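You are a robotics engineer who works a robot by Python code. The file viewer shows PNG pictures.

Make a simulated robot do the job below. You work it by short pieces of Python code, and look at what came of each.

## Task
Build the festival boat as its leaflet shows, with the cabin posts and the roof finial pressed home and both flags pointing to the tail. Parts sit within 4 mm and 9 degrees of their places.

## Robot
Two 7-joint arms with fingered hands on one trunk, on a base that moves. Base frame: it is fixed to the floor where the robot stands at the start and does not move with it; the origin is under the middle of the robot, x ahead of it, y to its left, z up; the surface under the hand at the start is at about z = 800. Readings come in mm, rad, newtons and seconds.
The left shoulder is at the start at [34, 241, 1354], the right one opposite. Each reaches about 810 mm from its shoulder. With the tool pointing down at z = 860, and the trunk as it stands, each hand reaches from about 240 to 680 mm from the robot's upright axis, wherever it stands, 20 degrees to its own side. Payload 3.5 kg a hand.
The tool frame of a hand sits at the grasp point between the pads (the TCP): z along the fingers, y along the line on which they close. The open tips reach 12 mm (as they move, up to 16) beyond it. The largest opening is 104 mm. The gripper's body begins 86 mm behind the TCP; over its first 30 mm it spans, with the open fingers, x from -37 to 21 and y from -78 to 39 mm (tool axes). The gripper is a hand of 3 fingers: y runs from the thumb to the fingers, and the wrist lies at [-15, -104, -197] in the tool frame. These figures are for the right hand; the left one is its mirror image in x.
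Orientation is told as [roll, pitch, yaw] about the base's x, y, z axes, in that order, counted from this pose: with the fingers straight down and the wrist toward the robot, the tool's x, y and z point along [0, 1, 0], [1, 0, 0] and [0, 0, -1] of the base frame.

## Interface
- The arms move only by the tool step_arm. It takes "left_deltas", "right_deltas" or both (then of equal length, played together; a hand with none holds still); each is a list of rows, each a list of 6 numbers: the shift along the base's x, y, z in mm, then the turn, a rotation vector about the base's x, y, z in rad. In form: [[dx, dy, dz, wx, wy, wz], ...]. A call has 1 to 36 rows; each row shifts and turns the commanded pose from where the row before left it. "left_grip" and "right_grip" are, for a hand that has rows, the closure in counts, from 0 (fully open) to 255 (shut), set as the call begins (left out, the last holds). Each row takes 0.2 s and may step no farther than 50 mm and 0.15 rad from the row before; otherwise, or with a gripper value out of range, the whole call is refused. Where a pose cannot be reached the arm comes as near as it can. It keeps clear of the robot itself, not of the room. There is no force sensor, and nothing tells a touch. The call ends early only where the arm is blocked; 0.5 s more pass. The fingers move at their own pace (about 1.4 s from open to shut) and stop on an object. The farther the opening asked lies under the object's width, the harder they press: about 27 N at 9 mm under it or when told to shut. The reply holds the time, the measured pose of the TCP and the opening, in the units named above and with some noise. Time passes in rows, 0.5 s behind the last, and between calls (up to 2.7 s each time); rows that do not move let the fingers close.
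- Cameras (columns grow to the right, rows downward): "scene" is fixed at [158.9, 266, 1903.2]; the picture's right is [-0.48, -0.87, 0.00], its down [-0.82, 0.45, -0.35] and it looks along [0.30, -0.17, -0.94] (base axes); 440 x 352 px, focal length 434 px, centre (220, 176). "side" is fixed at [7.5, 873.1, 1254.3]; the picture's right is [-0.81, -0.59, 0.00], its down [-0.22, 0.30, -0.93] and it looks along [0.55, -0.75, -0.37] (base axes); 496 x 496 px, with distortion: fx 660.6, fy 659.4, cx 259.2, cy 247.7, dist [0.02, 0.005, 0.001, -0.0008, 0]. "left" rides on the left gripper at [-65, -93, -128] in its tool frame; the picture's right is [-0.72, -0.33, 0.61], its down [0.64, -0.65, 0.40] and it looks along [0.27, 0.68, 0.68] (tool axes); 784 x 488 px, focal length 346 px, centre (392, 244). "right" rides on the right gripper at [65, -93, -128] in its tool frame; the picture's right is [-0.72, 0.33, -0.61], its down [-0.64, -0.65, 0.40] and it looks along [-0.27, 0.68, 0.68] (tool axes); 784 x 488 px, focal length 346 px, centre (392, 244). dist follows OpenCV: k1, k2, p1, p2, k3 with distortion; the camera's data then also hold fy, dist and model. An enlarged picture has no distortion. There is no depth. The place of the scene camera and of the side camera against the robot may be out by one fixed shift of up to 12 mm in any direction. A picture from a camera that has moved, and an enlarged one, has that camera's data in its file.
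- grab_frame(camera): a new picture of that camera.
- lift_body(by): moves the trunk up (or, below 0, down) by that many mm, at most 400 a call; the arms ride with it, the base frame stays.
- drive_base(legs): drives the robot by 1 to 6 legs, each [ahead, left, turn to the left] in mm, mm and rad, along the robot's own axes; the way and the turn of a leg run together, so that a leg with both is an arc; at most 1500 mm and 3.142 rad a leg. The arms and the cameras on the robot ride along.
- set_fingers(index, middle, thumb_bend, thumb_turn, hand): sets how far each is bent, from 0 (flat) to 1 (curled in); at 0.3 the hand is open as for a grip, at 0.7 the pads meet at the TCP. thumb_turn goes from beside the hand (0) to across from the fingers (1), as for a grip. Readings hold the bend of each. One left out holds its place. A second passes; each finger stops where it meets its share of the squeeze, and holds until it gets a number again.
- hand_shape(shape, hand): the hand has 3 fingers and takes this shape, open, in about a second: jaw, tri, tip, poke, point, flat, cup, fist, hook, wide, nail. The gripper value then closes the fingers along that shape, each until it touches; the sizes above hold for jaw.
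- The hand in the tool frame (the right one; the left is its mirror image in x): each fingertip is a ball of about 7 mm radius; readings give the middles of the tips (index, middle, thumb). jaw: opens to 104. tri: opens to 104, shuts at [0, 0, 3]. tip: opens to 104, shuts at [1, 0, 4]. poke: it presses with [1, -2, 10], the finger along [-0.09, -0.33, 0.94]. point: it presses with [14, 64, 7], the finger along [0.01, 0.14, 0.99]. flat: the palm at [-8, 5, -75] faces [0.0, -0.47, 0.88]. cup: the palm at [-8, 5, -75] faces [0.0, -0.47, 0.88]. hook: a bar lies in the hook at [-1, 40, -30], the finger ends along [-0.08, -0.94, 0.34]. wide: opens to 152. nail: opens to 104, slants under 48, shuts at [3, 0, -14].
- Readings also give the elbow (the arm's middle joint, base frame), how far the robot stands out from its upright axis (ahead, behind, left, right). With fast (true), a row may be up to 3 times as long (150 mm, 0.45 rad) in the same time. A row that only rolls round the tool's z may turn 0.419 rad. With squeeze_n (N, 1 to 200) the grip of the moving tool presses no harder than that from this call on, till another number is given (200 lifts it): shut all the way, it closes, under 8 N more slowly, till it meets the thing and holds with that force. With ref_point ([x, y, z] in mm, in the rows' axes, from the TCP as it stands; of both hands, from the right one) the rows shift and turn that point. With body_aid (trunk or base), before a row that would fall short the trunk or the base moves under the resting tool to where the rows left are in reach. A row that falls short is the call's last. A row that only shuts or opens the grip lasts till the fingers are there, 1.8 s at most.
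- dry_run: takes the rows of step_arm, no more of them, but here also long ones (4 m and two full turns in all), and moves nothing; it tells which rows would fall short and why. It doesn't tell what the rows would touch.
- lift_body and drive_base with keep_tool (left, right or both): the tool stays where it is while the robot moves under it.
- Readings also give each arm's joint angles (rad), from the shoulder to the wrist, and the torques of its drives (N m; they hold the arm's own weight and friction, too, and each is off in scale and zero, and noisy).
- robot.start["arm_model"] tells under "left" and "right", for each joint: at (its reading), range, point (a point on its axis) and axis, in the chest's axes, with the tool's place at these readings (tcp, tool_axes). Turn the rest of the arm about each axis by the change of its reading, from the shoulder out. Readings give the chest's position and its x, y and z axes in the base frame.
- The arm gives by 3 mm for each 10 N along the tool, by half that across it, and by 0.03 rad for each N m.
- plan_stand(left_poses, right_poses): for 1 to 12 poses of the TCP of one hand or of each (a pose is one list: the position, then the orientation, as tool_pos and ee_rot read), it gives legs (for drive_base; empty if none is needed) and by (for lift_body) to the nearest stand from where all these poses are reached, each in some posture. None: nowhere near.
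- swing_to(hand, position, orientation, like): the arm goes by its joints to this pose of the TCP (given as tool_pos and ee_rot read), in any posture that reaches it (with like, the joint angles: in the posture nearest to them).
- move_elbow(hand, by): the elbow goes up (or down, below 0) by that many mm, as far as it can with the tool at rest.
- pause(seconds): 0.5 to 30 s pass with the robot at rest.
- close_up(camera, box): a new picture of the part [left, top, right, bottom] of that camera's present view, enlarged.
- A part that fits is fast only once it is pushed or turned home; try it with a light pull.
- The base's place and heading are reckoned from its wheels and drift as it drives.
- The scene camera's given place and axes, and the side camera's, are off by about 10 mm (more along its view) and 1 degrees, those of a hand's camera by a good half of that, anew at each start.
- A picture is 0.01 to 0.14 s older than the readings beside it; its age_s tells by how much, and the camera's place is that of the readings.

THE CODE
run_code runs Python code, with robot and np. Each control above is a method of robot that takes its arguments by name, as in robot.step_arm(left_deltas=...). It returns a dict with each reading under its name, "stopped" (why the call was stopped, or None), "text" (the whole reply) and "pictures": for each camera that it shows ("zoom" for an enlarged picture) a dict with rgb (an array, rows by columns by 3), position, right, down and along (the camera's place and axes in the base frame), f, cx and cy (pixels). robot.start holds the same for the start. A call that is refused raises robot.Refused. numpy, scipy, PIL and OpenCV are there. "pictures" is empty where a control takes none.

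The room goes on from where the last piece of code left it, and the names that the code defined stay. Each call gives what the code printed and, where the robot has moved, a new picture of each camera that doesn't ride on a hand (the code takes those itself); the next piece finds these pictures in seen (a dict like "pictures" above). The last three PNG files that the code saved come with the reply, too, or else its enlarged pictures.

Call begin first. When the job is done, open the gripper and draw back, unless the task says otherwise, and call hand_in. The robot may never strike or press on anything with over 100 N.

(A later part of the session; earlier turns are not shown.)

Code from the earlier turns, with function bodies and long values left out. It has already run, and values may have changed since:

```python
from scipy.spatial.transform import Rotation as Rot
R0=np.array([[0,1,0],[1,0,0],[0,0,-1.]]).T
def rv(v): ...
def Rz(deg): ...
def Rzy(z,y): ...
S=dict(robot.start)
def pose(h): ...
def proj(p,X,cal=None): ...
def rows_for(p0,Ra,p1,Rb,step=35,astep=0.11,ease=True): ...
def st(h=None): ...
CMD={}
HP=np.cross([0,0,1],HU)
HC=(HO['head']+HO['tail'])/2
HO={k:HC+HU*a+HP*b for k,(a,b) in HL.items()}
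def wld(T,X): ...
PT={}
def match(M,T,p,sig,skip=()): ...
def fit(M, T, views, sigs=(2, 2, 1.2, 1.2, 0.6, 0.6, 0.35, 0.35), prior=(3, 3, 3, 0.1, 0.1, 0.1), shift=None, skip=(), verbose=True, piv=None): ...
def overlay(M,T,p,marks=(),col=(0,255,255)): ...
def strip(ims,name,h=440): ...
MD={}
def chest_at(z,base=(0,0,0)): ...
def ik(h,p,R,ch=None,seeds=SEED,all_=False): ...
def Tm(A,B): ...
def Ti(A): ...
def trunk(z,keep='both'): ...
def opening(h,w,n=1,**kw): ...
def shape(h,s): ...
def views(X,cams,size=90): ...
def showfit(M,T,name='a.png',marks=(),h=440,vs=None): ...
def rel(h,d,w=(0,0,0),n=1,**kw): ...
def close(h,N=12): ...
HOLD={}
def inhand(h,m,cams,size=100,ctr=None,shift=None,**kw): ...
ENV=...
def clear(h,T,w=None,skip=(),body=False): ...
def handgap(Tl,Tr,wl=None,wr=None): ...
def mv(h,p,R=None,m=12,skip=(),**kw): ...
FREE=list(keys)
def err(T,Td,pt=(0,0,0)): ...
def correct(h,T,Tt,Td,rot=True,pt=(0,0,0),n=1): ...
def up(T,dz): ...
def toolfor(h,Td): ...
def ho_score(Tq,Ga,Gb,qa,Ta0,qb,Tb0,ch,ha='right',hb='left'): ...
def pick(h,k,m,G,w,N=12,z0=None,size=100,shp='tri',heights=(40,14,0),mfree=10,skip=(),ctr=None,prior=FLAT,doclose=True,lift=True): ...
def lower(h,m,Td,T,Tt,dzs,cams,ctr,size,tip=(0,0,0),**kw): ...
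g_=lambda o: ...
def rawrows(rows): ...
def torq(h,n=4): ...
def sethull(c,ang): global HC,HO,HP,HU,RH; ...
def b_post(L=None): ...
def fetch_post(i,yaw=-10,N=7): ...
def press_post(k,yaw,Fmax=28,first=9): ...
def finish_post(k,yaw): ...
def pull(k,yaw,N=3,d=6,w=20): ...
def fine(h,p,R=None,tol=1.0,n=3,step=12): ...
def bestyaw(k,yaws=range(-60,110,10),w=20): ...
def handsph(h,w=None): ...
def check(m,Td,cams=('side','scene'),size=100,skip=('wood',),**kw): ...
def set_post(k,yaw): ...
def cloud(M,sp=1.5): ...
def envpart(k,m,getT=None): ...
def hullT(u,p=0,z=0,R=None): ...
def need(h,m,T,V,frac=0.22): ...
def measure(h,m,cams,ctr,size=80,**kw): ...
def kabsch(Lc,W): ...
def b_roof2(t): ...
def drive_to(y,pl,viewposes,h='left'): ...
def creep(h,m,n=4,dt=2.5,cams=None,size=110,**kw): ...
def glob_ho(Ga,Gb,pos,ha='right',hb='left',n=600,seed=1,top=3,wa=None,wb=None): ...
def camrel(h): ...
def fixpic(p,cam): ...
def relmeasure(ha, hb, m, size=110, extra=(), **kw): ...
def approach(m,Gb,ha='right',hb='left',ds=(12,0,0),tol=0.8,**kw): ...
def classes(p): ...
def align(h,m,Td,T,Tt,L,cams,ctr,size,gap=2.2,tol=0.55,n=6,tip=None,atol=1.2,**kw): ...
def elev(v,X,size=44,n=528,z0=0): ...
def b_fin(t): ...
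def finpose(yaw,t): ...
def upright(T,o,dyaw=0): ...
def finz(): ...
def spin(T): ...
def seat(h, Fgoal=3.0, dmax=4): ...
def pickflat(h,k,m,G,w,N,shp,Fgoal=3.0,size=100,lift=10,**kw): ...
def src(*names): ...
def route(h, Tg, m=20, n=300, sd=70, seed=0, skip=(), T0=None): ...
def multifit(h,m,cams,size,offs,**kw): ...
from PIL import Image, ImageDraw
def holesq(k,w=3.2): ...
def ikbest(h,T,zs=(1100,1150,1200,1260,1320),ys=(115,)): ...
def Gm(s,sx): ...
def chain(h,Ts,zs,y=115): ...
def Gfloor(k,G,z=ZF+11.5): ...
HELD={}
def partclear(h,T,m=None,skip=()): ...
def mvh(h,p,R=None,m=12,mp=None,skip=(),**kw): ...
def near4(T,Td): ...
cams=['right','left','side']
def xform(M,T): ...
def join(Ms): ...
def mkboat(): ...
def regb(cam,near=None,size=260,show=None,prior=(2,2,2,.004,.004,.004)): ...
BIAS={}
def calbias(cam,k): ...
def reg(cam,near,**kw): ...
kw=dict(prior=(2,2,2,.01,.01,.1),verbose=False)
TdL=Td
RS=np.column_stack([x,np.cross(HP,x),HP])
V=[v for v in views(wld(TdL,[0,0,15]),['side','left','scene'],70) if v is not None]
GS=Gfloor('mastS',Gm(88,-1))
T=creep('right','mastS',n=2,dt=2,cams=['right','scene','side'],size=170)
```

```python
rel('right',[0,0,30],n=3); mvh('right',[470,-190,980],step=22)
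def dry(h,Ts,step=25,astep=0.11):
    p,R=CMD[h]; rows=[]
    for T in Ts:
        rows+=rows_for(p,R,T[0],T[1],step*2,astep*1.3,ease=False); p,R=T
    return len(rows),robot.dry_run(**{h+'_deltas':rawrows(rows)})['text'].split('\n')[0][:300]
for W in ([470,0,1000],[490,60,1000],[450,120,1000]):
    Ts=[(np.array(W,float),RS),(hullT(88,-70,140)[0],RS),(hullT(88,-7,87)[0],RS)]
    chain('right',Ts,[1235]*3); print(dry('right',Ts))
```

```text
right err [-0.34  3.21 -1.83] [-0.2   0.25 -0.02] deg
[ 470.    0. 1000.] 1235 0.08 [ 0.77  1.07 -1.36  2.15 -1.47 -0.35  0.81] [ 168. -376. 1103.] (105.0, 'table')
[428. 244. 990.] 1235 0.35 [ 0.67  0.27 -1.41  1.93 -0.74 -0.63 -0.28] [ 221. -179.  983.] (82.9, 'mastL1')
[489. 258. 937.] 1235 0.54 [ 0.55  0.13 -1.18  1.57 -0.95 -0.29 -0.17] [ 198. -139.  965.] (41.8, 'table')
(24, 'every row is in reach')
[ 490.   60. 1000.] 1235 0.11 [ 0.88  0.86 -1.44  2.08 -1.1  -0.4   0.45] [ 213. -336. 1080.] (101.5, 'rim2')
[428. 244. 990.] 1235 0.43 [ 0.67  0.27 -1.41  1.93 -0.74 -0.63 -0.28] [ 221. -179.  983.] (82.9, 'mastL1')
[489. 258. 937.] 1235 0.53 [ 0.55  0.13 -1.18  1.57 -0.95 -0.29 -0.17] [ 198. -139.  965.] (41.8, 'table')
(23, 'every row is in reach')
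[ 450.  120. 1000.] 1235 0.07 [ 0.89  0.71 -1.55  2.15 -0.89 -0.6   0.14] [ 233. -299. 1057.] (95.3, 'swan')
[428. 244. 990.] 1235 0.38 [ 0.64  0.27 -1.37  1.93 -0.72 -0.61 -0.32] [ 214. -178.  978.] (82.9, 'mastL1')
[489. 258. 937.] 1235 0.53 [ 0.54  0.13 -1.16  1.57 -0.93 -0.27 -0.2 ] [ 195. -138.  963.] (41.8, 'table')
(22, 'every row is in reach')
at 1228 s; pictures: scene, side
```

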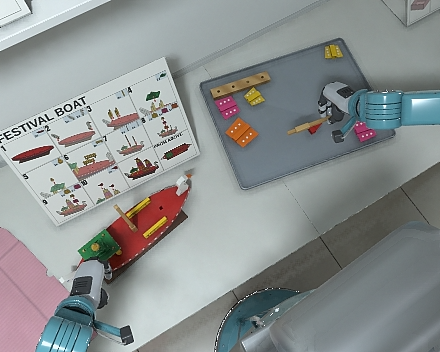

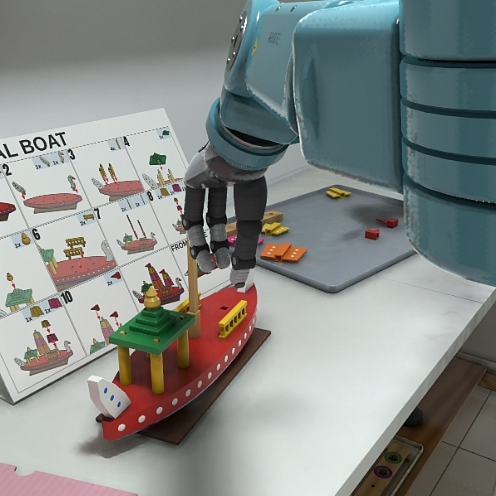

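```python
mvh('right',[490,60,1000],RS,step=22,astep=0.09); print(S['right_joint angles'])
T=inhand('right','mastS',['right','scene'],170); print(Ti(HOLD['right'])[0]); need('right','mastS',T,fit.views)
Td=near4(T,hullT(88,0)); Tt=toolfor('right',up(Td,60))
mvh('right',Tt[0]-70*HP+[0,0,15],Tt[1],step=20); mvh('right',Tt[0],Tt[1],step=15)
Tt=toolfor('right',up(Td,42)); mvh('right',Tt[0],Tt[1],step=10)
BIAS.clear(); 
T,Tt=measure('right','mastS',cams,[0,0,30],150); err(T,Td,[0,0,-20]); showfit(MD['mastS'],T,h=400,marks=[HO['m2']]); st(); print(clear('right',toolfor('right',Td)),Ti(HOLD['right'])[0])
```

```text
[1.482, 0.761, -2.169, 2.086, -1.155, -0.813, 0.782]
fit: d [ 0.32 -0.31  0.02] [0.19 0.21 0.27] shift [ 0.   -0.    0.48 -1.43] [(314, 0.08), (196, 0.16)] sd [0.25 0.39 0.14 0.12 0.09 1.14]
[ 1.4   7.76 87.01]
reg right ['m2'] [0.14 0.23 0.8 ] [ 0.12 -0.1   0.01] rms 0.0
reg left ['m2'] [ 0.29 -0.14  0.32] [-0.31 -0.37  0.12] rms 0.0
fit: d [-0.5   0.72  0.18] [-0.14 -0.02 -0.81] shift [-0.   -0.   -0.03  0.    0.05 -0.06] [(301, 0.09), (232, 0.15), (133, 0.16)] sd [0.07 0.1  0.12 0.08 0.07 0.98]
   part err (bow,port,up) [ 0.94 -1.18 42.83] deg [ 0.11  0.25 -0.76]
left [353.09, 431.68, 1006.87] [-0.002, 0.003, -0.3477] w 25.5 q [1.869, 1.74, -1.866, 2.508, 1.155, -0.958, 0.538] elb [39.73, 659.99, 1218.87]
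right [487.84, 258.21, 978.67] [-1.587, -0.023, 1.7903] w 0.6 q [1.255, 0.147, -1.953, 1.698, -0.82, -0.918, 0.475] elb [333.45, -145.23, 1096.47]
chest [41.1, 114.5, 1232.9] [0.9942, -0.0054, -0.107] base [3.7, 114.8, -0.005]
(37.9, 'table', (65, -97, -133)) [ 1.79  6.95 86.84]
at 1239 s; pictures: scene, side, a.png
```

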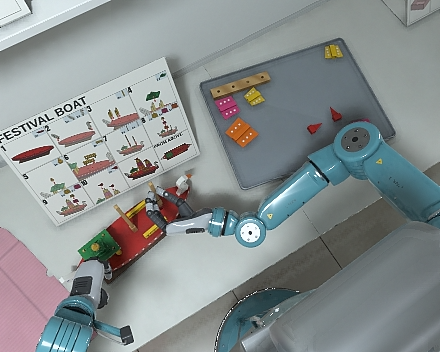

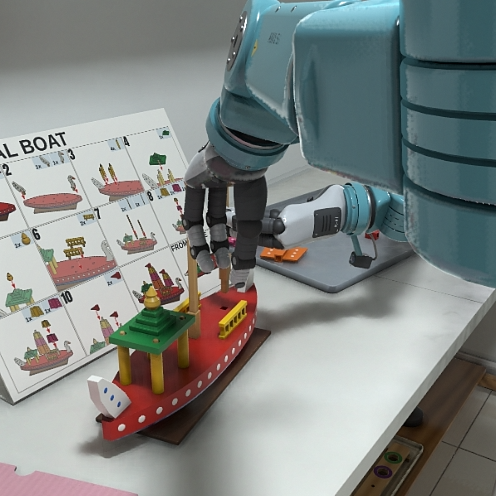

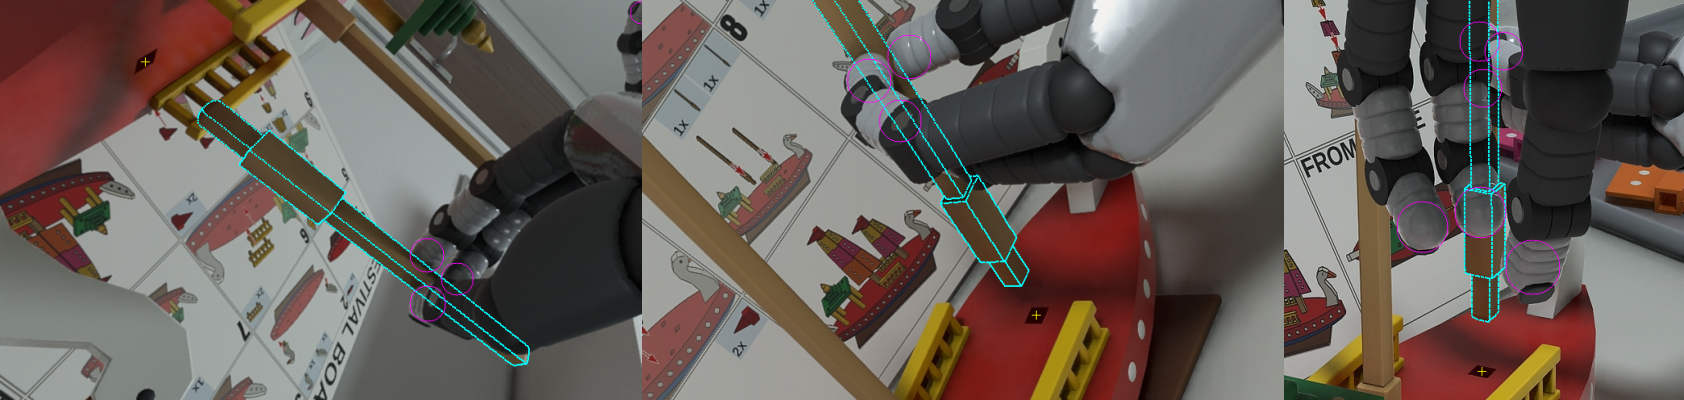

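```python
correct('right',T,Tt,up(Td,30),pt=[0,0,-20],n=4)
for c in('left','right'): calbias(c,'m2'); print(regb.n)
FREE.remove('m2')
T,Tt=measure('right','mastS',cams,[0,0,5],75,**kw); err(T,Td,[0,0,-20])
T,Tt,ok=align('right','mastS',Td,T,Tt,20,cams,[0,0,5],75,gap=2.8,atol=1.6,**kw); print(ok,Ti(HOLD['right'])[0],S['right_joint angles'])
showfit(MD['mastS'],T,h=440,marks=[HO['m2']])
```

```text
reg left ['m2'] [-0.15  0.96 -0.62] [1.03 0.45 0.44] rms 0.0
left bias [0.3  1.53]
1065
reg right ['m2'] [-0.46  1.28  2.24] [0.58 0.16 0.03] rms 0.0
right bias [2.71 0.12]
1317
   part err (bow,port,up) [-1.24  0.83 31.52] deg [ 0.21 -0.43 -1.28]
   part err (bow,port,up) [ 0.01 -0.31 24.28] deg [ 0.51  0.47 -0.22]
True [ 0.79  7.99 86.8 ] [1.239, 0.145, -1.988, 1.637, -0.913, -0.88, 0.572]
at 1241 s; pictures: scene, side, a.png
```

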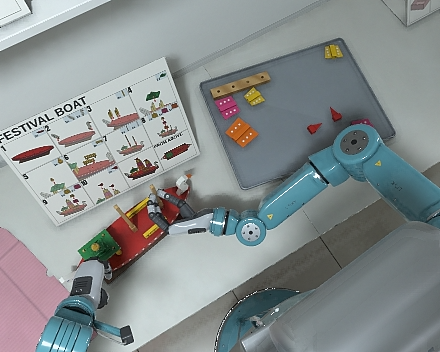

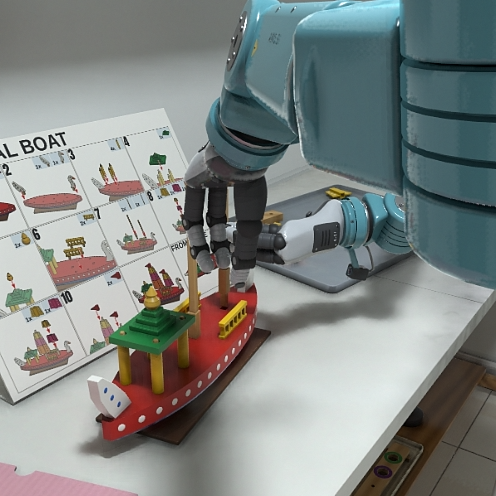

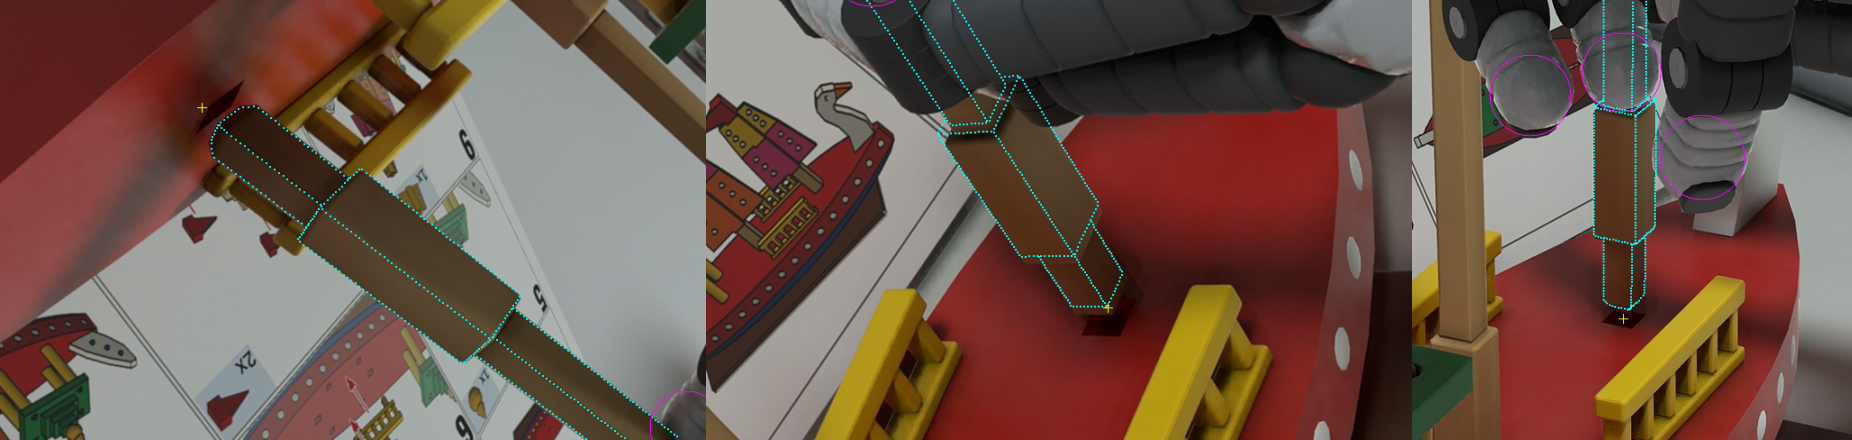

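```python
BIAS['left']=np.zeros(3); BIAS['right']=np.zeros(3)
T,Tt=measure('right','mastS',cams,[0,0,-5],55,**kw); err(T,Td,[0,0,-20])
def showhole(m,T,k,w=4.2,name='a.png',h=440):
    ims=[]
    for v in fit.views:
        im=Image.fromarray(overlay(MD[m],T,v)); ImageDraw.Draw(im).line([tuple(p) for p in proj(v,np.array(holesq(k,w)))],fill=(255,255,0),width=1); ims.append(np.array(im))
    strip(ims,name,h)
showhole('mastS',T,'m2')
```

```text
part err (bow,port,up) [ 1.44  0.41 22.63] deg [0.47 0.34 0.38]
at 1241 s; pictures: a.png
```

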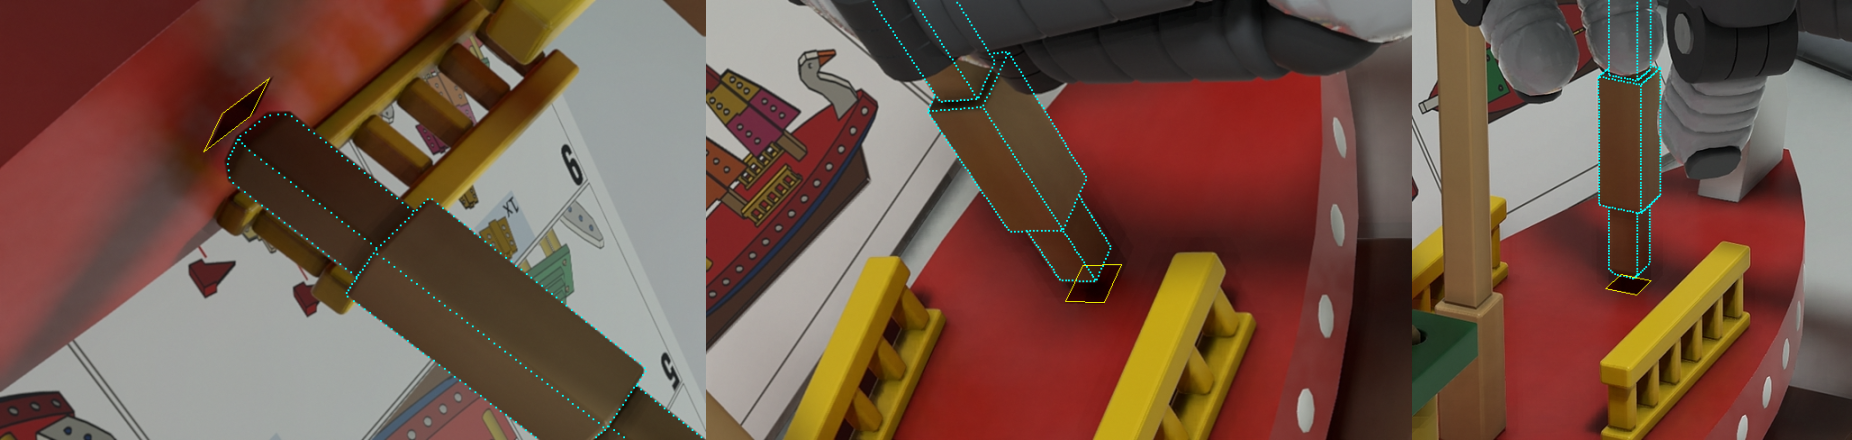

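```python
def nudge(h,m,Td,T,Tt,tip,zt,cams,ctr,size,tol=0.55,n=6,**kw):
    for i in range(n):
        e=wld(T,tip)-wld(Td,tip)
        if np.hypot(*e[:2])<tol+0.05*i and e[2]<zt+1.5: return T,Tt,True
        rel(h,np.r_[-0.8*e[:2],0.8*(zt-e[2])]); T,Tt=measure(h,m,cams,ctr,size,**kw); err(T,Td,tip)
    return T,Tt,False
T,Tt,ok=nudge('right','mastS',Td,T,Tt,[0,0,-20],22.3,cams,[0,0,0],65,**kw)
if ok: T,Tt,ok=lower('right','mastS',Td,T,Tt,[17,12,6,0.6],cams,[0,0,15],75,tip=[0,0,-20],**kw)
print(ok,Ti(HOLD['right'])[0]); showhole('mastS',T,'m2')
```

```text
part err (bow,port,up) [-0.29  0.13 22.17] deg [0.41 0.37 0.84]
   part err (bow,port,up) [-0.27  0.05 17.05] deg [0.27 0.27 0.45]
   part err (bow,port,up) [-0.12 -0.06 11.58] deg [0.37 0.55 0.03]
   part err (bow,port,up) [-0.32 -0.4   6.42] deg [-0.12  0.65  0.33]
   part err (bow,port,up) [-0.48 -0.42  0.71] deg [-0.52  0.79 -1.06]
True [ 1.3   7.18 86.25]
at 1245 s; pictures: scene, side, a.png
```

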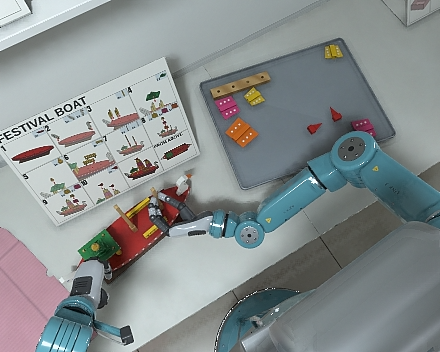

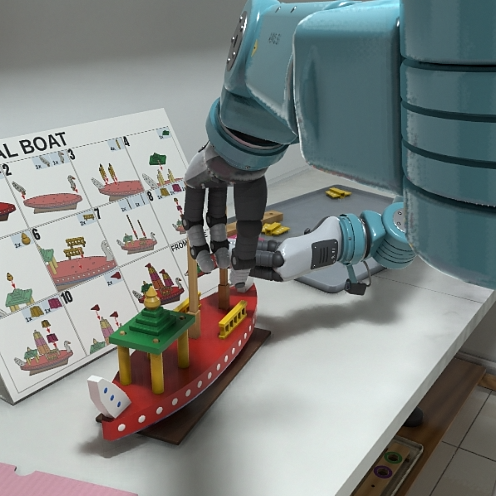

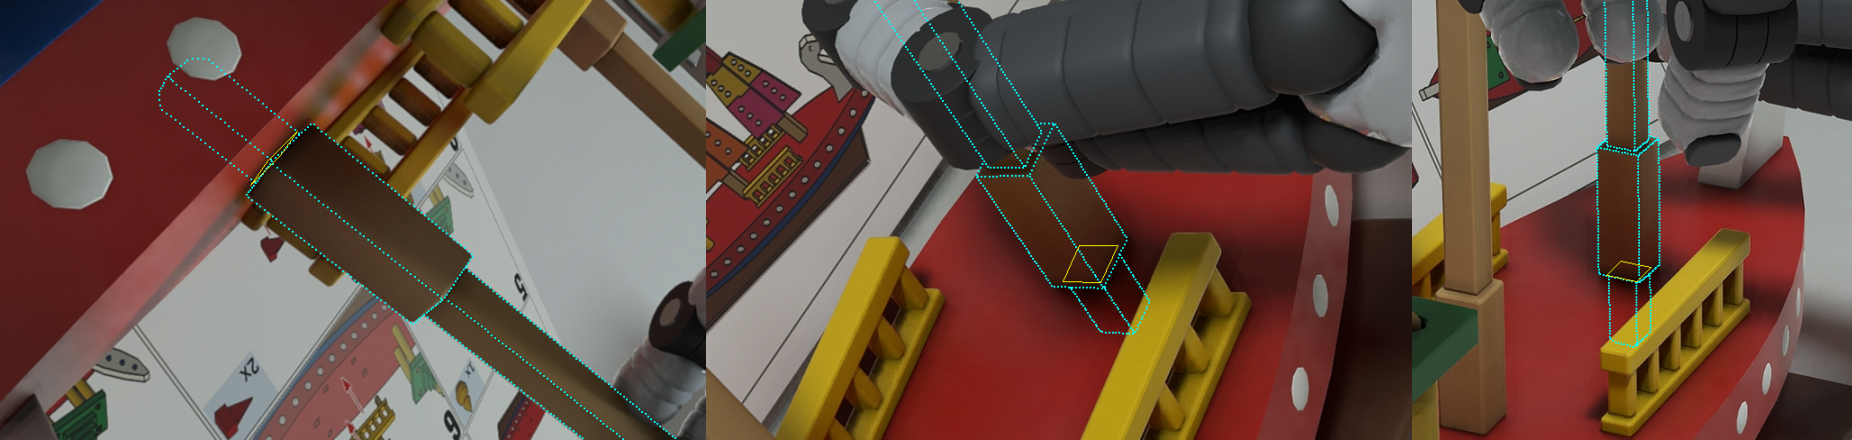

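```python
opening('right',24,2); HELD.pop('right'); TdS=Td
rel('right',-22*HP+[0,0,4],n=3)
envpart('mastS2','mastS',lambda:hullT(88,0))
mv('right',CMD['right'][0]-30*HP+[0,0,50],m=8,step=20)
mv('right',[450,100,1010],step=30)
mv('left',[350,470,1060],Rz(-25)@R0)
def hullb(apply=True,cams=('side','scene')):
    H=hullT(0); V=[v for v in views(wld(H,[20,0,30]),cams,270) if v is not None]
    Tb=fit(MD['boat'],H,V,skip=('wood',),prior=(3,3,0.01,1e-4,1e-4,.02),verbose=False,shift=[0.05]*len(V)); e,a=err(Tb,H); print([len(match(MD['boat'],Tb,v,0.35)[0]) for v in fit.views])
    if apply: sethull(np.r_[Tb[0][:2],HC[2]],np.arctan2(Tb[1][1,0],Tb[1][0,0]))
hullb(False)
T1=check('mastL',TdL,('side','scene'),size=230,skip=()); i1=[overlay(MD['mastL'],T1,v) for v in fit.views]
T2=check('mastS',TdS,('side','scene'),size=170,skip=()); strip(i1+[overlay(MD['mastS'],T2,v) for v in fit.views],'a.png',400)
```

```text
part err (bow,port,up) [ 0.04 -0.15  0.  ] deg [ 0.   -0.   -0.02]
[1545, 1861]
   part err (bow,port,up) [0.26 0.05 0.55] deg [-0.03 -0.01 -2.78]
   part err (bow,port,up) [ 0.12 -0.27  0.25] deg [-0.19  0.03  2.57]
at 1252 s; pictures: scene, side, a.png
```

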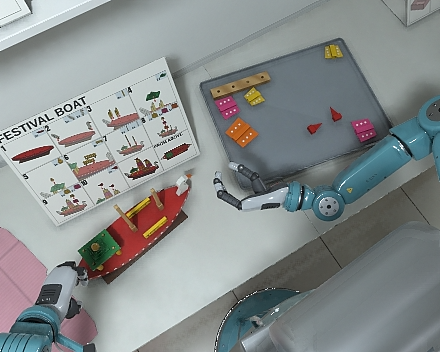

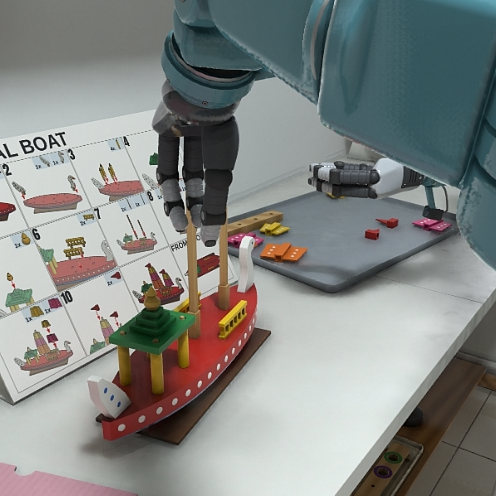

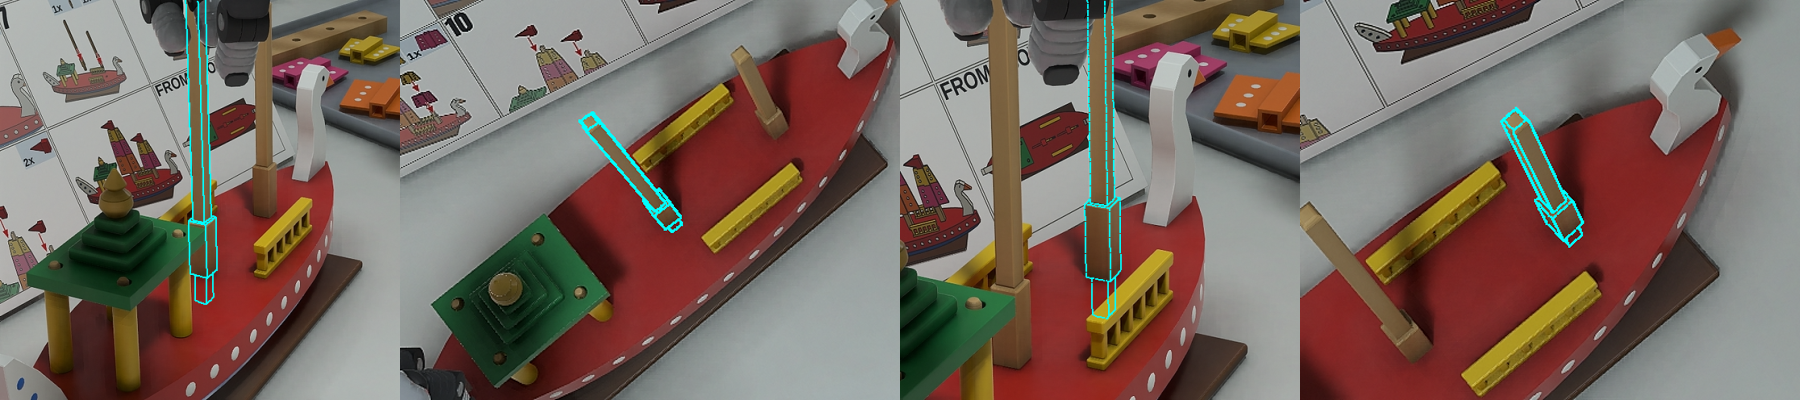

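```python
SH={'orange':60,'pink':50,'yellow':40}
SEAT={'o1':('orange',5,65),'p1s':('pink',5,120),'y1':('yellow',5,165),'p2s':('pink',88,60),'y2':('yellow',88,105)}
def Gt(th,u=0,sy=1,f=0):
    z=np.array([np.sin(np.radians(th)),0,-np.cos(np.radians(th))]); R=Rzy(z,[0,sy,0]); return np.array([f,0,u])-3.7*z,R
def clear2(h,T,w,own,env=None):
    C,r=handsph(h,w); X=wld(T,C); o=[]
    for k,f in ENV.items():
        d=f(X)-r
        if k==own: d=np.where(C[:,2]>-10,99,d)
        o.append((round(float(d.min()),1),k))
    return min(o)
E0=dict(ENV)
for k,(m,u,z) in SEAT.items():
    own='mastL1' if u==5 else 'mastS2'; Td=hullT(u,0,z); print(k)
    for th in(-75,-60,-50,-40,40,50,60,75):
        row=[]
        for du in(0,SH[m]/2-12):
            T=Tm(Td,Gt(th,du)); row.append(clear2('left',T,24,own))
        T=Tm(Td,Gt(th,0)); top=(202.5 if u==5 else 142.5)+SH[m]/2+15-z
        print('  ',th,row,[ (g_(ik('left',Tx[0],Tx[1],chest_at(zc,(0,115,0)))) or [None])[0] for zc in(1235,1320) for Tx in(T,up(T,top))])
    envpart('tmp'+k,m,lambda Td=Td:Td)
ENV.clear(); ENV.update(E0)
```

```text
o1
   -75 [(-13.2, 'mastS2'), (-13.2, 'mastS2')] [0.19, 0.11, 0.22, 0.15]
   -60 [(-17.9, 'mastS2'), (-18.0, 'mastS2')] [0.2, 0.15, 0.27, 0.14]
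   -50 [(-16.1, 'mastS2'), (-11.2, 'mastS2')] [0.22, 0.2, 0.31, 0.18]
   -40 [(-4.5, 'mastS2'), (5.1, 'mastS2')] [0.24, 0.24, 0.36, 0.23]
   40 [(13.8, 'finial'), (15.0, 'mastL1')] [0.45, 0.26, 0.74, 0.37]
   50 [(-2.4, 'finial'), (14.2, 'finial')] [0.52, 0.27, 0.84, 0.41]
   60 [(-17.1, 'finial'), (-1.3, 'finial')] [0.62, 0.3, 0.96, 0.47]
   75 [(-19.2, 'finial'), (-18.5, 'finial')] [0.78, 0.37, 0.75, 0.58]
p1s
   -75 [(-9.6, 'mastS2'), (0.4, 'mastS2')] [0.17, 0.11, 0.2, 0.15]
   -60 [(8.8, 'mastS2'), (17.3, 'mastL1')] [0.16, 0.15, 0.23, 0.14]
   -50 [(14.6, 'tmpo1'), (16.2, 'mastL1')] [0.16, 0.2, 0.26, 0.18]
   -40 [(15.0, 'mastL1'), (15.0, 'mastL1')] [0.2, 0.24, 0.29, 0.23]
   40 [(15.0, 'mastL1'), (15.0, 'mastL1')] [0.35, 0.26, 0.59, 0.37]
   50 [(14.6, 'tmpo1'), (15.2, 'mastL1')] [0.41, 0.28, 0.67, 0.42]
   60 [(14.0, 'tmpo1'), (15.8, 'mastL1')] [0.48, 0.31, 0.77, 0.48]
   75 [(11.2, 'finial'), (17.3, 'mastL1')] [0.62, 0.37, 0.91, 0.59]
y1
   -75 [(9.9, 'tmpp1s'), (16.1, 'tmpp1s')] [0.15, 0.11, 0.19, 0.16]
   -60 [(10.4, 'tmpp1s'), (16.8, 'tmpp1s')] [0.13, 0.15, 0.2, 0.15]
   -50 [(11.0, 'tmpp1s'), (16.2, 'mastL1')] [0.19, 0.2, 0.21, 0.18]
   -40 [(11.7, 'tmpp1s'), (15.0, 'mastL1')] [0.23, 0.24, 0.23, 0.23]
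   40 [(11.7, 'tmpp1s'), (15.0, 'mastL1')] [0.3, 0.26, 0.49, 0.38]
   50 [(11.0, 'tmpp1s'), (15.2, 'mastL1')] [0.34, 0.28, 0.56, 0.42]
   60 [(10.4, 'tmpp1s'), (15.8, 'mastL1')] [0.4, 0.31, 0.64, 0.49]
   75 [(9.9, 'tmpp1s'), (16.1, 'tmpp1s')] [0.51, 0.38, 0.8, 0.6]
p2s
   -75 [(-0.6, 'swan'), (10.3, 'swan')] [0.05, 0.01, None, 0.05]
   -60 [(15.7, 'swan'), (17.3, 'mastS2')] [0.1, 0.09, 0.19, 0.08]
   -50 [(16.2, 'mastS2'), (16.2, 'mastS2')] [0.12, 0.18, 0.21, 0.12]
   -40 [(15.0, 'mastS2'), (15.0, 'mastS2')] [0.16, 0.25, 0.27, 0.2]
   40 [(-15.5, 'tmpp1s'), (-15.5, 'tmpy1')] [0.47, 0.29, 0.77, 0.47]
   50 [(-20.7, 'tmpp1s'), (-20.6, 'tmpp1s')] [0.53, 0.3, 0.85, 0.51]
   60 [(-20.6, 'tmpp1s'), (-20.7, 'tmpp1s')] [0.6, 0.34, 0.95, 0.57]
   75 [(-15.3, 'tmpo1'), (-15.3, 'tmpo1')] [0.75, 0.42, 0.7, 0.71]
y2
   -75 [(9.9, 'tmpp2s'), (16.1, 'tmpp2s')] [0.04, 0.02, None, 0.05]
   -60 [(10.4, 'tmpp2s'), (16.8, 'tmpp2s')] [0.06, 0.09, 0.13, 0.09]
   -50 [(11.0, 'tmpp2s'), (16.2, 'mastS2')] [0.14, 0.18, 0.18, 0.11]
   -40 [(11.7, 'tmpp2s'), (15.0, 'mastS2')] [0.21, 0.25, 0.22, 0.19]
   40 [(-15.5, 'tmpy1'), (-15.3, 'tmpy1')] [0.39, 0.3, 0.64, 0.48]
   50 [(-20.7, 'tmpy1'), (-20.7, 'tmpy1')] [0.42, 0.31, 0.7, 0.52]
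   60 [(-20.6, 'tmpy1'), (-20.7, 'tmpy1')] [0.49, 0.35, 0.79, 0.59]
   75 [(-15.3, 'tmpp1s'), (-15.3, 'tmpp1s')] [0.61, 0.43, 0.97, 0.72]
at 1252 s; pictures: none, as the robot has not moved
```

```python
mv('right',[460,-60,1010],Rz(40)@R0,step=30); shape('right','tip'); opening('right',66)
def Gg(sy): return np.array([0,3.9,0.]),Rzy([0,-1,0],[0,0,sy])
for m in('orange','pink','yellow'):
    for gy in(1,-1):
        for th,sy in((55,1),(-55,-1),(-55,1),(55,-1)):
            side='stern' if th*sy>0 else 'bow'
            print(m,'giver y',gy,'th',th,'sy',sy,side,[ (du,min(handgap((Gt(th,du,sy)[0]-d*Gt(th,du,sy)[1][:,2],Gt(th,du,sy)[1]),Gg(gy),w,SH[m]-2.6)[0] for d,w in((0,10),(0,24),(10,24),(20,24),(35,24)))) for du in(-5,0,5,10,15,18) if du<=SH[m]/2-8])
for k,m in(('orange','orange'),('pink1','pink'),('pink2','pink'),('yel1','yellow'),('yel2','yellow'),('flagA','flag'),('flagB','flag')):
    for gy in(1,-1):
        G=Gg(gy); G=(G[0]+[0,0,11.2*(m=='flag')],G[1]); Tp=Tm(PT[k],G); w=SH.get(m,22.4)+6
        print(k,gy,round(np.degrees(np.arctan2(Tp[1][1,1],Tp[1][0,1]))),Tp[0].round(1),clear('right',Tp,w,skip=('table',k)),[o[2] and o[2][0] for o in ikbest('right',Tp,zs=(1085,1120,1160,1230))])
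```

```text
orange giver y 1 th 55 sy 1 stern [(-5, -9.9), (0, -8.7), (5, -10.8), (10, -11.5), (15, -12.3), (18, -10.5)]
orange giver y 1 th -55 sy -1 stern [(-5, 9.4), (0, 7.2), (5, 5.8), (10, 5.6), (15, 4.2), (18, 2.1)]
orange giver y 1 th -55 sy 1 bow [(-5, -3.2), (0, -1.8), (5, -3.5), (10, -5.3), (15, -8.5), (18, -11.1)]
orange giver y 1 th 55 sy -1 bow [(-5, -6.7), (0, -6.3), (5, -7.4), (10, -8.4), (15, -7.6), (18, -8.9)]
orange giver y -1 th 55 sy 1 stern [(-5, 5.9), (0, 5.6), (5, 1.5), (10, -2.8), (15, -6.5), (18, -8.2)]
orange giver y -1 th -55 sy -1 stern [(-5, 1.8), (0, 6.0), (5, 9.4), (10, 5.7), (15, 2.4), (18, 0.7)]
orange giver y -1 th -55 sy 1 bow [(-5, -2.6), (0, 0.1), (5, -2.6), (10, -5.5), (15, -7.5), (18, -10.4)]
orange giver y -1 th 55 sy -1 bow [(-5, 6.0), (0, 7.5), (5, 9.5), (10, 5.7), (15, 2.4), (18, 0.7)]
pink giver y 1 th 55 sy 1 stern [(-5, -9.9), (0, -8.7), (5, -10.8), (10, -11.5), (15, -12.3)]
pink giver y 1 th -55 sy -1 stern [(-5, 8.1), (0, 7.2), (5, 5.8), (10, 4.2), (15, 0.9)]
pink giver y 1 th -55 sy 1 bow [(-5, -3.2), (0, -2.9), (5, -5.1), (10, -7.5), (15, -11.9)]
pink giver y 1 th 55 sy -1 bow [(-5, -6.7), (0, -6.3), (5, -7.4), (10, -8.4), (15, -7.6)]
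pink giver y -1 th 55 sy 1 stern [(-5, 5.9), (0, 2.2), (5, -2.2), (10, -6.0), (15, -8.7)]
pink giver y -1 th -55 sy -1 stern [(-5, 1.8), (0, 6.0), (5, 6.3), (10, 2.9), (15, 0.1)]
pink giver y -1 th -55 sy 1 bow [(-5, -2.6), (0, -1.1), (5, -4.5), (10, -6.6), (15, -10.4)]
pink giver y -1 th 55 sy -1 bow [(-5, 6.0), (0, 7.5), (5, 6.3), (10, 2.9), (15, 0.1)]
yellow giver y 1 th 55 sy 1 stern [(-5, -9.9), (0, -8.7), (5, -10.8), (10, -11.5)]
yellow giver y 1 th -55 sy -1 stern [(-5, 4.3), (0, 7.2), (5, 4.2), (10, 0.9)]
yellow giver y 1 th -55 sy 1 bow [(-5, -3.2), (0, -4.8), (5, -6.6), (10, -11.1)]
yellow giver y 1 th 55 sy -1 bow [(-5, -6.7), (0, -6.3), (5, -7.4), (10, -8.4)]
yellow giver y -1 th 55 sy 1 stern [(-5, 2.9), (0, -1.5), (5, -5.4), (10, -8.4)]
yellow giver y -1 th -55 sy -1 stern [(-5, 1.8), (0, 6.0), (5, 3.4), (10, 0.5)]
yellow giver y -1 th -55 sy 1 bow [(-5, -2.6), (0, -3.3), (5, -6.0), (10, -9.0)]
yellow giver y -1 th 55 sy -1 bow [(-5, 3.8), (0, 6.9), (5, 3.4), (10, 0.5)]
orange 1 109 [597.7 -30.3 814.6] (7.6, 'rim3', (0, 40, 4)) [0.48, 0.47, 0.18, None]
orange -1 -71 [597.7 -30.3 814.6] (7.3, 'rim3', (0, -40, 3)) [0.35, 0.38, 0.42, 0.36]
pink1 1 -91 [686.8 -35.7 814.6] (-16.1, 'leaflet', (-15, -104, -197)) [None, None, None, None]
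pink1 -1 89 [686.8 -35.7 814.6] (1.6, 'rim3', (0, 35, 4)) [None, None, None, None]
pink2 1 -99 [ 444.8 -334.5  814.7] (21.7, 'rim1', (2, 43, -14)) [0.15, 0.2, 0.29, 0.44]
pink2 -1 81 [ 444.8 -334.5  814.7] (24.5, 'rim1', (0, -40, -18)) [0.61, 0.62, 0.62, 0.62]
yel1 1 98 [ 678.7 -116.   814.7] (14.9, 'pink1', (2, 38, -14)) [None, None, None, None]
yel1 -1 -82 [ 678.7 -116.   814.7] (14.4, 'holder', (2, 38, -14)) [0.37, 0.45, None, None]
yel2 1 -22 [ 701.4 -400.1  814.7] (-4.0, 'rim0', (0, 30, 4)) [0.77, 0.54, None, None]
yel2 -1 158 [ 701.4 -400.1  814.7] (-16.6, 'wall', (-15, -104, -197)) [None, None, None, None]
flagA 1 4 [ 515.4 -206.7  814.7] (58.2, 'flagB', (-12, 9, -33)) [0.37, 0.46, 0.58, 0.81]
flagA -1 -176 [ 515.4 -206.7  814.7] (57.6, 'rim2', (-17, 34, -33)) [0.14, 0.16, 0.16, None]
flagB 1 88 [ 511.8 -288.   814.7] (14.4, 'flagA', (2, 30, -14)) [0.51, 0.53, 0.53, 0.44]
flagB -1 -92 [ 511.8 -288.   814.7] (14.7, 'flagA', (0, -22, 3)) [0.23, 0.29, 0.36, 0.51]
at 1258 s; pictures: scene, side
```

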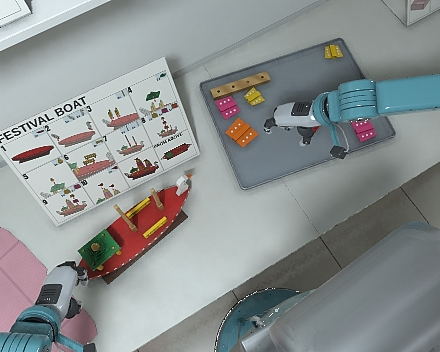

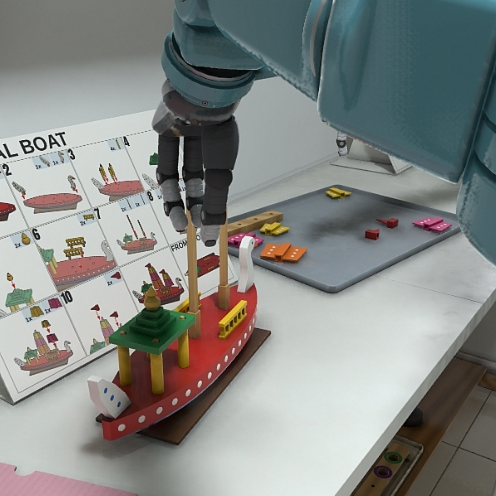

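```python
import time
def ho_search(Ga,Gb,pos,zc=1235,n=700,seed=1,top=3,y=115):
    # start postures: the usual 'down' postures of both arms
    ch=chest_at(zc,(0,y,0)); Ta0=(np.array([470,y-200,1020.]),Rz(20)@R0); Tb0=(np.array([430,y+200,1100.]),Rz(-20)@R0)
    qa=ik('right',*Ta0,ch,seeds=[[1.3,1.0,-1.3,2.1,0.9,-1.3,0.8]])[1]; qb=ik('left',*Tb0,ch,seeds=[[1.3,1.0,-1.3,2.1,0.9,-1.3,0.8]])[1]
    def sc(Tq):
        r=ho_score(Tq,Ga,Gb,qa,Ta0,qb,Tb0,ch)
        if r is None: return -9,None
        c=min(clear('right',r[3])[0],clear('left',r[4])[0]); st_=min(r[1][1][3],r[2][1][3])
        return min(r[0],0.35)-max(0,60-c)*0.01-max(0,1.0-st_)*0.3-0.08*sum(Rot.from_matrix(T_[1]@R0.T).magnitude() for T_ in r[3:5])-max(0,1030-min(r[1][2][2],r[2][2][2]))*0.003,r
    out=[]
    for Rq in Rot.random(n,random_state=seed).as_matrix():
        Tq=(np.array(pos,float),Rq); a=wld(Tm(Tq,Ga),[0,-104,-197]); b=wld(Tm(Tq,Gb),[0,-104,-197])
        if (b[1]-a[1])<60 or max(a[0],b[0])>pos[0]+120 or min(a[2],b[2])<pos[2]-100: continue
        s,r=sc(Tq)
        if r: out.append((s,r,Tq))
    out.sort(key=lambda o:-o[0]); rng=np.random.default_rng(0); res=[]
    for s,r,Tq in out[:top]:
        for i in range(70):
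            T2=(np.clip(Tq[0]+rng.normal(0,12,3),np.array(pos)-[70,80,40],np.array(pos)+[70,40,60]),rv(rng.normal(0,0.12,3))@Tq[1]); s2,r2=sc(T2)
            if s2>s: s,r,Tq=s2,r2,T2
        print('  ',round(s,2),r[0],Tq[0].round(),'U',Tq[1][:,2],'zA',r[3][1][:,2],'yA',r[3][1][:,1],'zB',r[4][1][:,2],r[1][1].round(1),r[2][1].round(1)); res.append((s,Tq))
    res.sort(key=lambda o:-o[0]); return res
t=time.time(); HOS={}
for gy,th,nm in((1,-52,'stern+'),(-1,-52,'stern-'),(-1,55,'bow-')):
    print(nm); HOS[nm]=ho_search(Gg(gy),Gt(th,8,-1),[480,70,1030],top=2); print(time.time()-t)
```

```text
stern+
   0.18 0.34 [ 504.   72. 1039.] U [0.97 0.21 0.13] zA [ 0.11  0.08 -0.99] yA [0.97 0.21 0.13] zB [-0.42 -0.9  -0.12] [ 1.5  0.5 -1.4  2.   0.7 -1.4  1.3] [ 1.4  0.3 -1.2  1.1  2.  -1.4  1.8]
   0.18 0.34 [ 484.  105. 1090.] U [ 0.99  0.13 -0.02] zA [-0.02  0.04 -1.  ] yA [ 0.99  0.13 -0.02] zB [-0.51 -0.86 -0.02] [ 1.8  0.4 -1.5  1.9  1.1 -1.5  1.4] [ 1.5  0.3 -1.2  1.1  2.2 -1.6  1.8]
25.328932523727417
stern-
   0.09 0.3 [ 495.  102. 1005.] U [-0.01 -0.87  0.49] zA [ 0.79 -0.31 -0.53] yA [ 0.01  0.87 -0.49] zB [-0.48  0.24 -0.84] [ 1.6  0.3 -1.7  2.   0.7 -1.3 -0.3] [ 1.7 -0.  -1.6  1.1  1.5 -1.5  0.7]
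   0.09 0.31 [ 531.   98. 1036.] U [ 0.05 -0.82  0.56] zA [ 0.87 -0.24 -0.43] yA [-0.05  0.82 -0.56] zB [-0.42  0.1  -0.9 ] [ 1.6  0.4 -1.6  2.   0.7 -1.2 -0.5] [ 1.7  0.  -1.6  1.   1.5 -1.5  0.8]
48.232903718948364
bow-
   0.14 0.35 [ 522.   82. 1072.] U [-0.84  0.54  0.1 ] zA [ 0.01  0.19 -0.98] yA [ 0.84 -0.54 -0.1 ] zB [ 0.03 -0.98 -0.19] [ 1.8  0.3 -1.6  1.7  1.2 -1.6  2. ] [ 1.5  0.5 -1.3  1.6  1.8 -1.1  2.5]
   0.14 0.35 [ 542.   70. 1029.] U [-0.88  0.48  0.05] zA [ 0.03  0.17 -0.99] yA [ 0.88 -0.48 -0.05] zB [ 0.11 -0.98 -0.16] [ 1.7  0.3 -1.6  1.7  0.9 -1.6  1.9] [ 1.3  0.5 -1.3  1.6  1.6 -1.   2.6]
72.44125509262085
at 1258 s; pictures: none, as the robot has not moved
```

```python
print(PT['orange'])
Go=Gfloor('orange',Gg(1),z=815.8); Tp=Tm(PT['orange'],Go)
mv('right',[540,-50,960],Rz(80)@R0,step=30); trunk(1125)
pick('right','orange','orange',Go,67,size=120,shp='tip',heights=(35,14,0),doclose=False,mfree=5)
strip(pick.ims[-2:],'a.png',440); st(); print(S['right_fingertips'],Ti(HOLD['right']))
```

```text
(array([597.72, -30.32, 810.71]), array([[-0.95, -0.  , -0.32],
       [-0.32, -0.  ,  0.95],
       [-0.  ,  1.  ,  0.  ]]))
 at 35 part seen off by [-1.35  0.37 -0.27] 0.1 deg; edges 533 / 643 tool [-0.39  0.27 34.47]
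 at 14 part seen off by [ 0.19  0.34 -0.23] 0.2 deg; edges 513 / 642 tool [ 0.01  0.37 13.97]
 at 0 part seen off by [-1.2   0.57 -0.18] 0.1 deg; edges 477 / 642 tool [-0.59 -0.03 -0.83]
left [351.58, 468.18, 1059.67] [0.001, -0.002, -0.4367] w 25.5 q [2.145, 1.792, -1.299, 2.358, 1.854, -1.431, 0.208] elb [62.03, 653.3, 1116.37]
right [597.12, -30.36, 814.97] [0.005, -0.003, 1.8943] w 68.0 q [1.592, 0.337, -1.607, 0.717, 2.192, -1.384, -1.639] elb [382.96, -198.61, 1065.67]
chest [75.4, 114.3, 1125.1] [0.9796, -0.0053, -0.2011] base [3.7, 114.8, -0.005]
[[0.0, 39.8, 3.3], [-9.0, -3.3, -46.9], [0.0, -41.9, 3.1]] (array([-0.39,  4.44, -0.76]), array([[ 1.  , -0.  ,  0.01],
       [ 0.01,  0.  , -1.  ],
       [ 0.  ,  1.  ,  0.  ]]))
at 1270 s; pictures: scene, side, a.png
```

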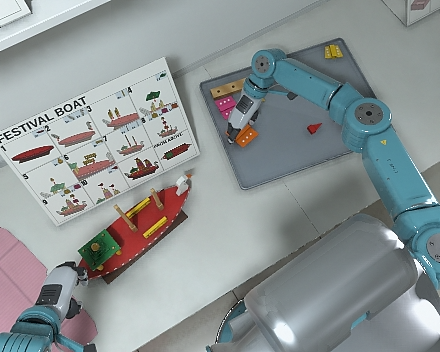

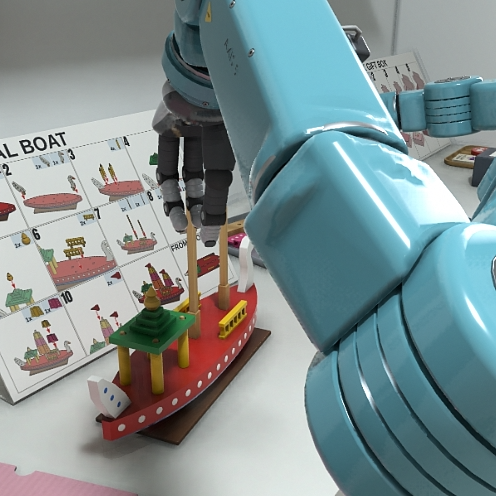

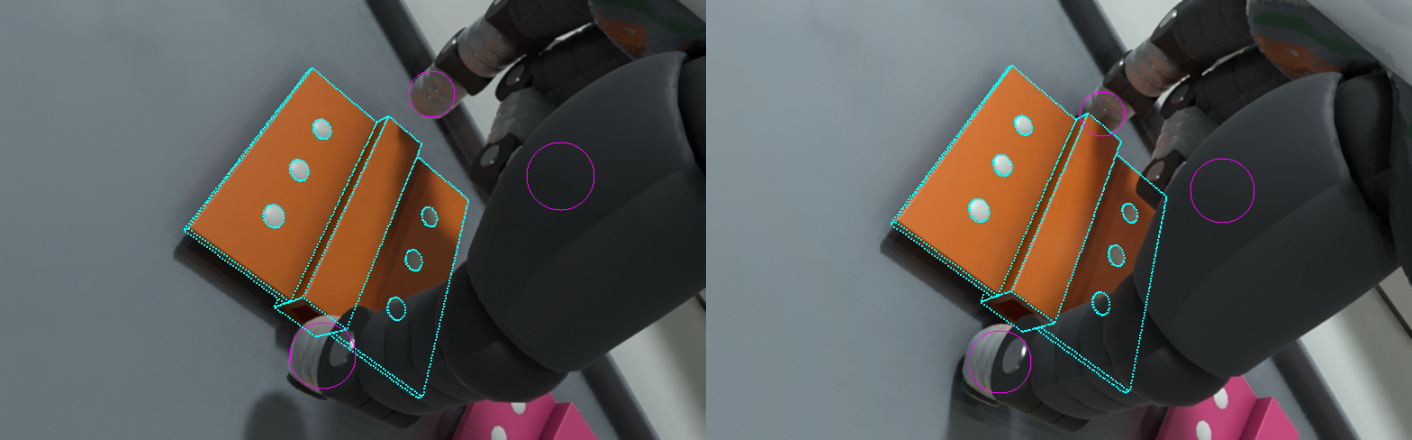

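```python
close('right',7); rel('right',[0,0,14],n=5); ENV.pop('orange',None); HELD['right']='orange'; need.w['orange']=-9
creep.R=Go[1]
T=creep('right','orange',n=3,dt=2,cams=['right','scene'],size=110,prior=(3,3,3,.2,.2,.2)); showfit(MD['orange'],T,h=420); print(S['right_fingertips'])
```

```text
right closed 52.8 [[-0.4, 32.6, 3.3], [-9.0, -4.0, -53.5], [-0.5, -35.0, 3.2]]
1273.0 [-0.51  3.71  0.29] [-0.95 -0.12  0.55] 52.8 px [392.9 244.6]
1275.0 [-0.52  3.67  0.32] [-0.96 -0.12  0.55] 52.8 px [392.9 241.3]
1277.0 [-0.51  3.68  0.3 ] [-0.96 -0.12  0.55] 52.8 px [392.9 241.2]
[[-0.4, 32.6, 3.3], [-8.4, -2.7, -57.9], [-0.5, -35.0, 3.2]]
at 1277 s; pictures: scene, side, a.png
```

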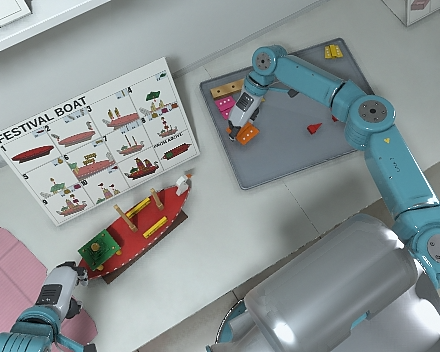

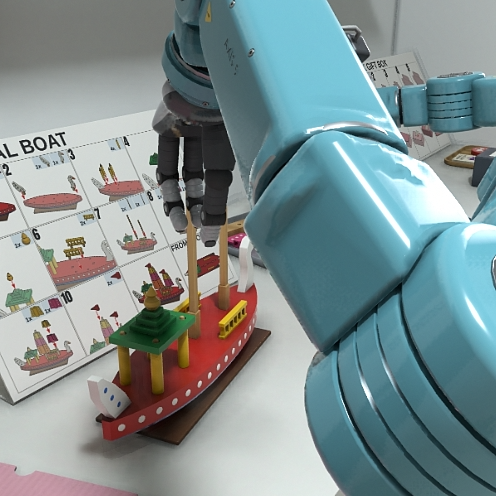

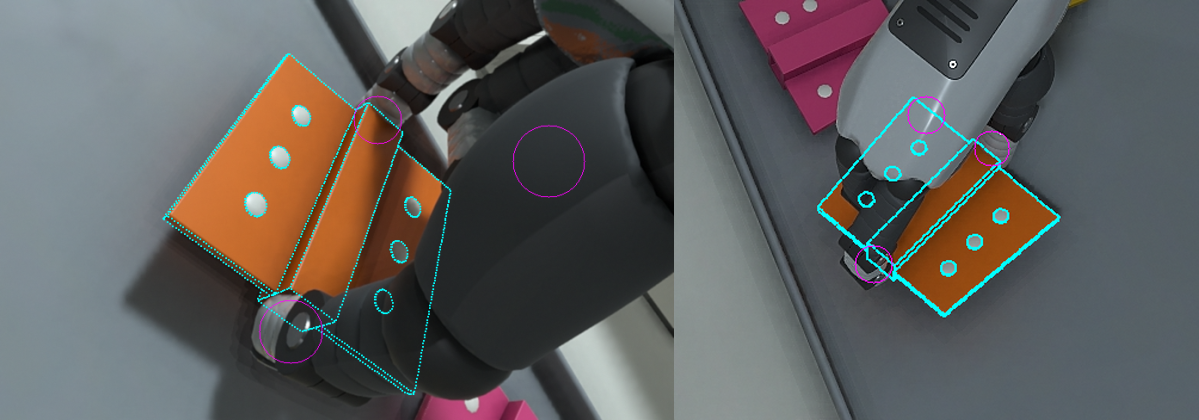

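```python
def mvr(h,Tg,m=22,step=28,**k):
    for W in route(h,Tg,m=m,**k): mvh(h,W[0],W[1],step=step,m=min(12,m-4))
rel('right',[0,0,30],n=3); mvh('right',[540,-40,960],Rz(70)@R0,step=25); trunk(1235)
Tq=HOS['stern+'][0][1]; Ta=toolfor('right',Tq); mvh('right',Ta[0],Ta[1],step=25)
T=inhand('right','orange',['right'],110); print(Ti(HOLD['right'])[0])
Gb=Gt(-51,12,-1); Tb=Tm(T,Gb); print(Tb, handgap(Tb,pose('right'),24),handgap(Tb,pose('right'),10))
mv('left',[400,420,1160],R0,step=30); opening('left',25)
mvr('left',(Tb[0]-65*Tb[1][:,2],Tb[1]),m=25)
T=relmeasure('right','left','orange',110); showfit(MD['orange'],T); print(Tm(Ti(T),pose('left'))[0]-Gb[0]); st()
```

```text
fit: d [-0.31 -0.14 -0.2 ] [ 0.01 -1.06 -0.38] shift  [(470, 0.1)] sd [0.15 0.36 0.26 0.31 0.17 0.35]
[-0.2   3.82  0.51]
(array([ 498.29,  109.74, 1090.51]), array([[-0.84, -0.02, -0.54],
       [ 0.54,  0.03, -0.84],
       [ 0.03, -1.  , -0.01]])) (4.1, [-0.0, -27.0, -18.0], [4.0, 44.0, -26.0]) (3.2, [-0.0, -21.0, -18.0], [2.0, 41.0, -14.0])
fit: d [-1.55  2.12  0.3 ] [-0.42  0.86  0.24] shift [ 0.    0.   -2.25  0.22] [(346, 0.14), (460, 0.12)] sd [0.32 0.24 0.49 0.18 0.17 0.17]
[50.3  -0.96 41.01]
left [534.36, 163.93, 1093.77] [1.189, 1.536, 2.1953] w 25.5 q [1.583, 0.265, -1.47, 0.613, 2.351, -1.744, 1.44] elb [358.2, 403.98, 1211.97]
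right [486.48, 105.31, 1095.17] [0.049, 0.0, 0.1313] w 52.1 q [2.138, 0.328, -1.897, 1.908, 1.267, -1.15, 1.573] elb [328.36, -197.53, 1360.87]
chest [40.3, 114.7, 1237.7] [0.9947, -0.0054, -0.1031] base [3.7, 114.8, -0.005]
at 1292 s; pictures: scene, side, a.png
```

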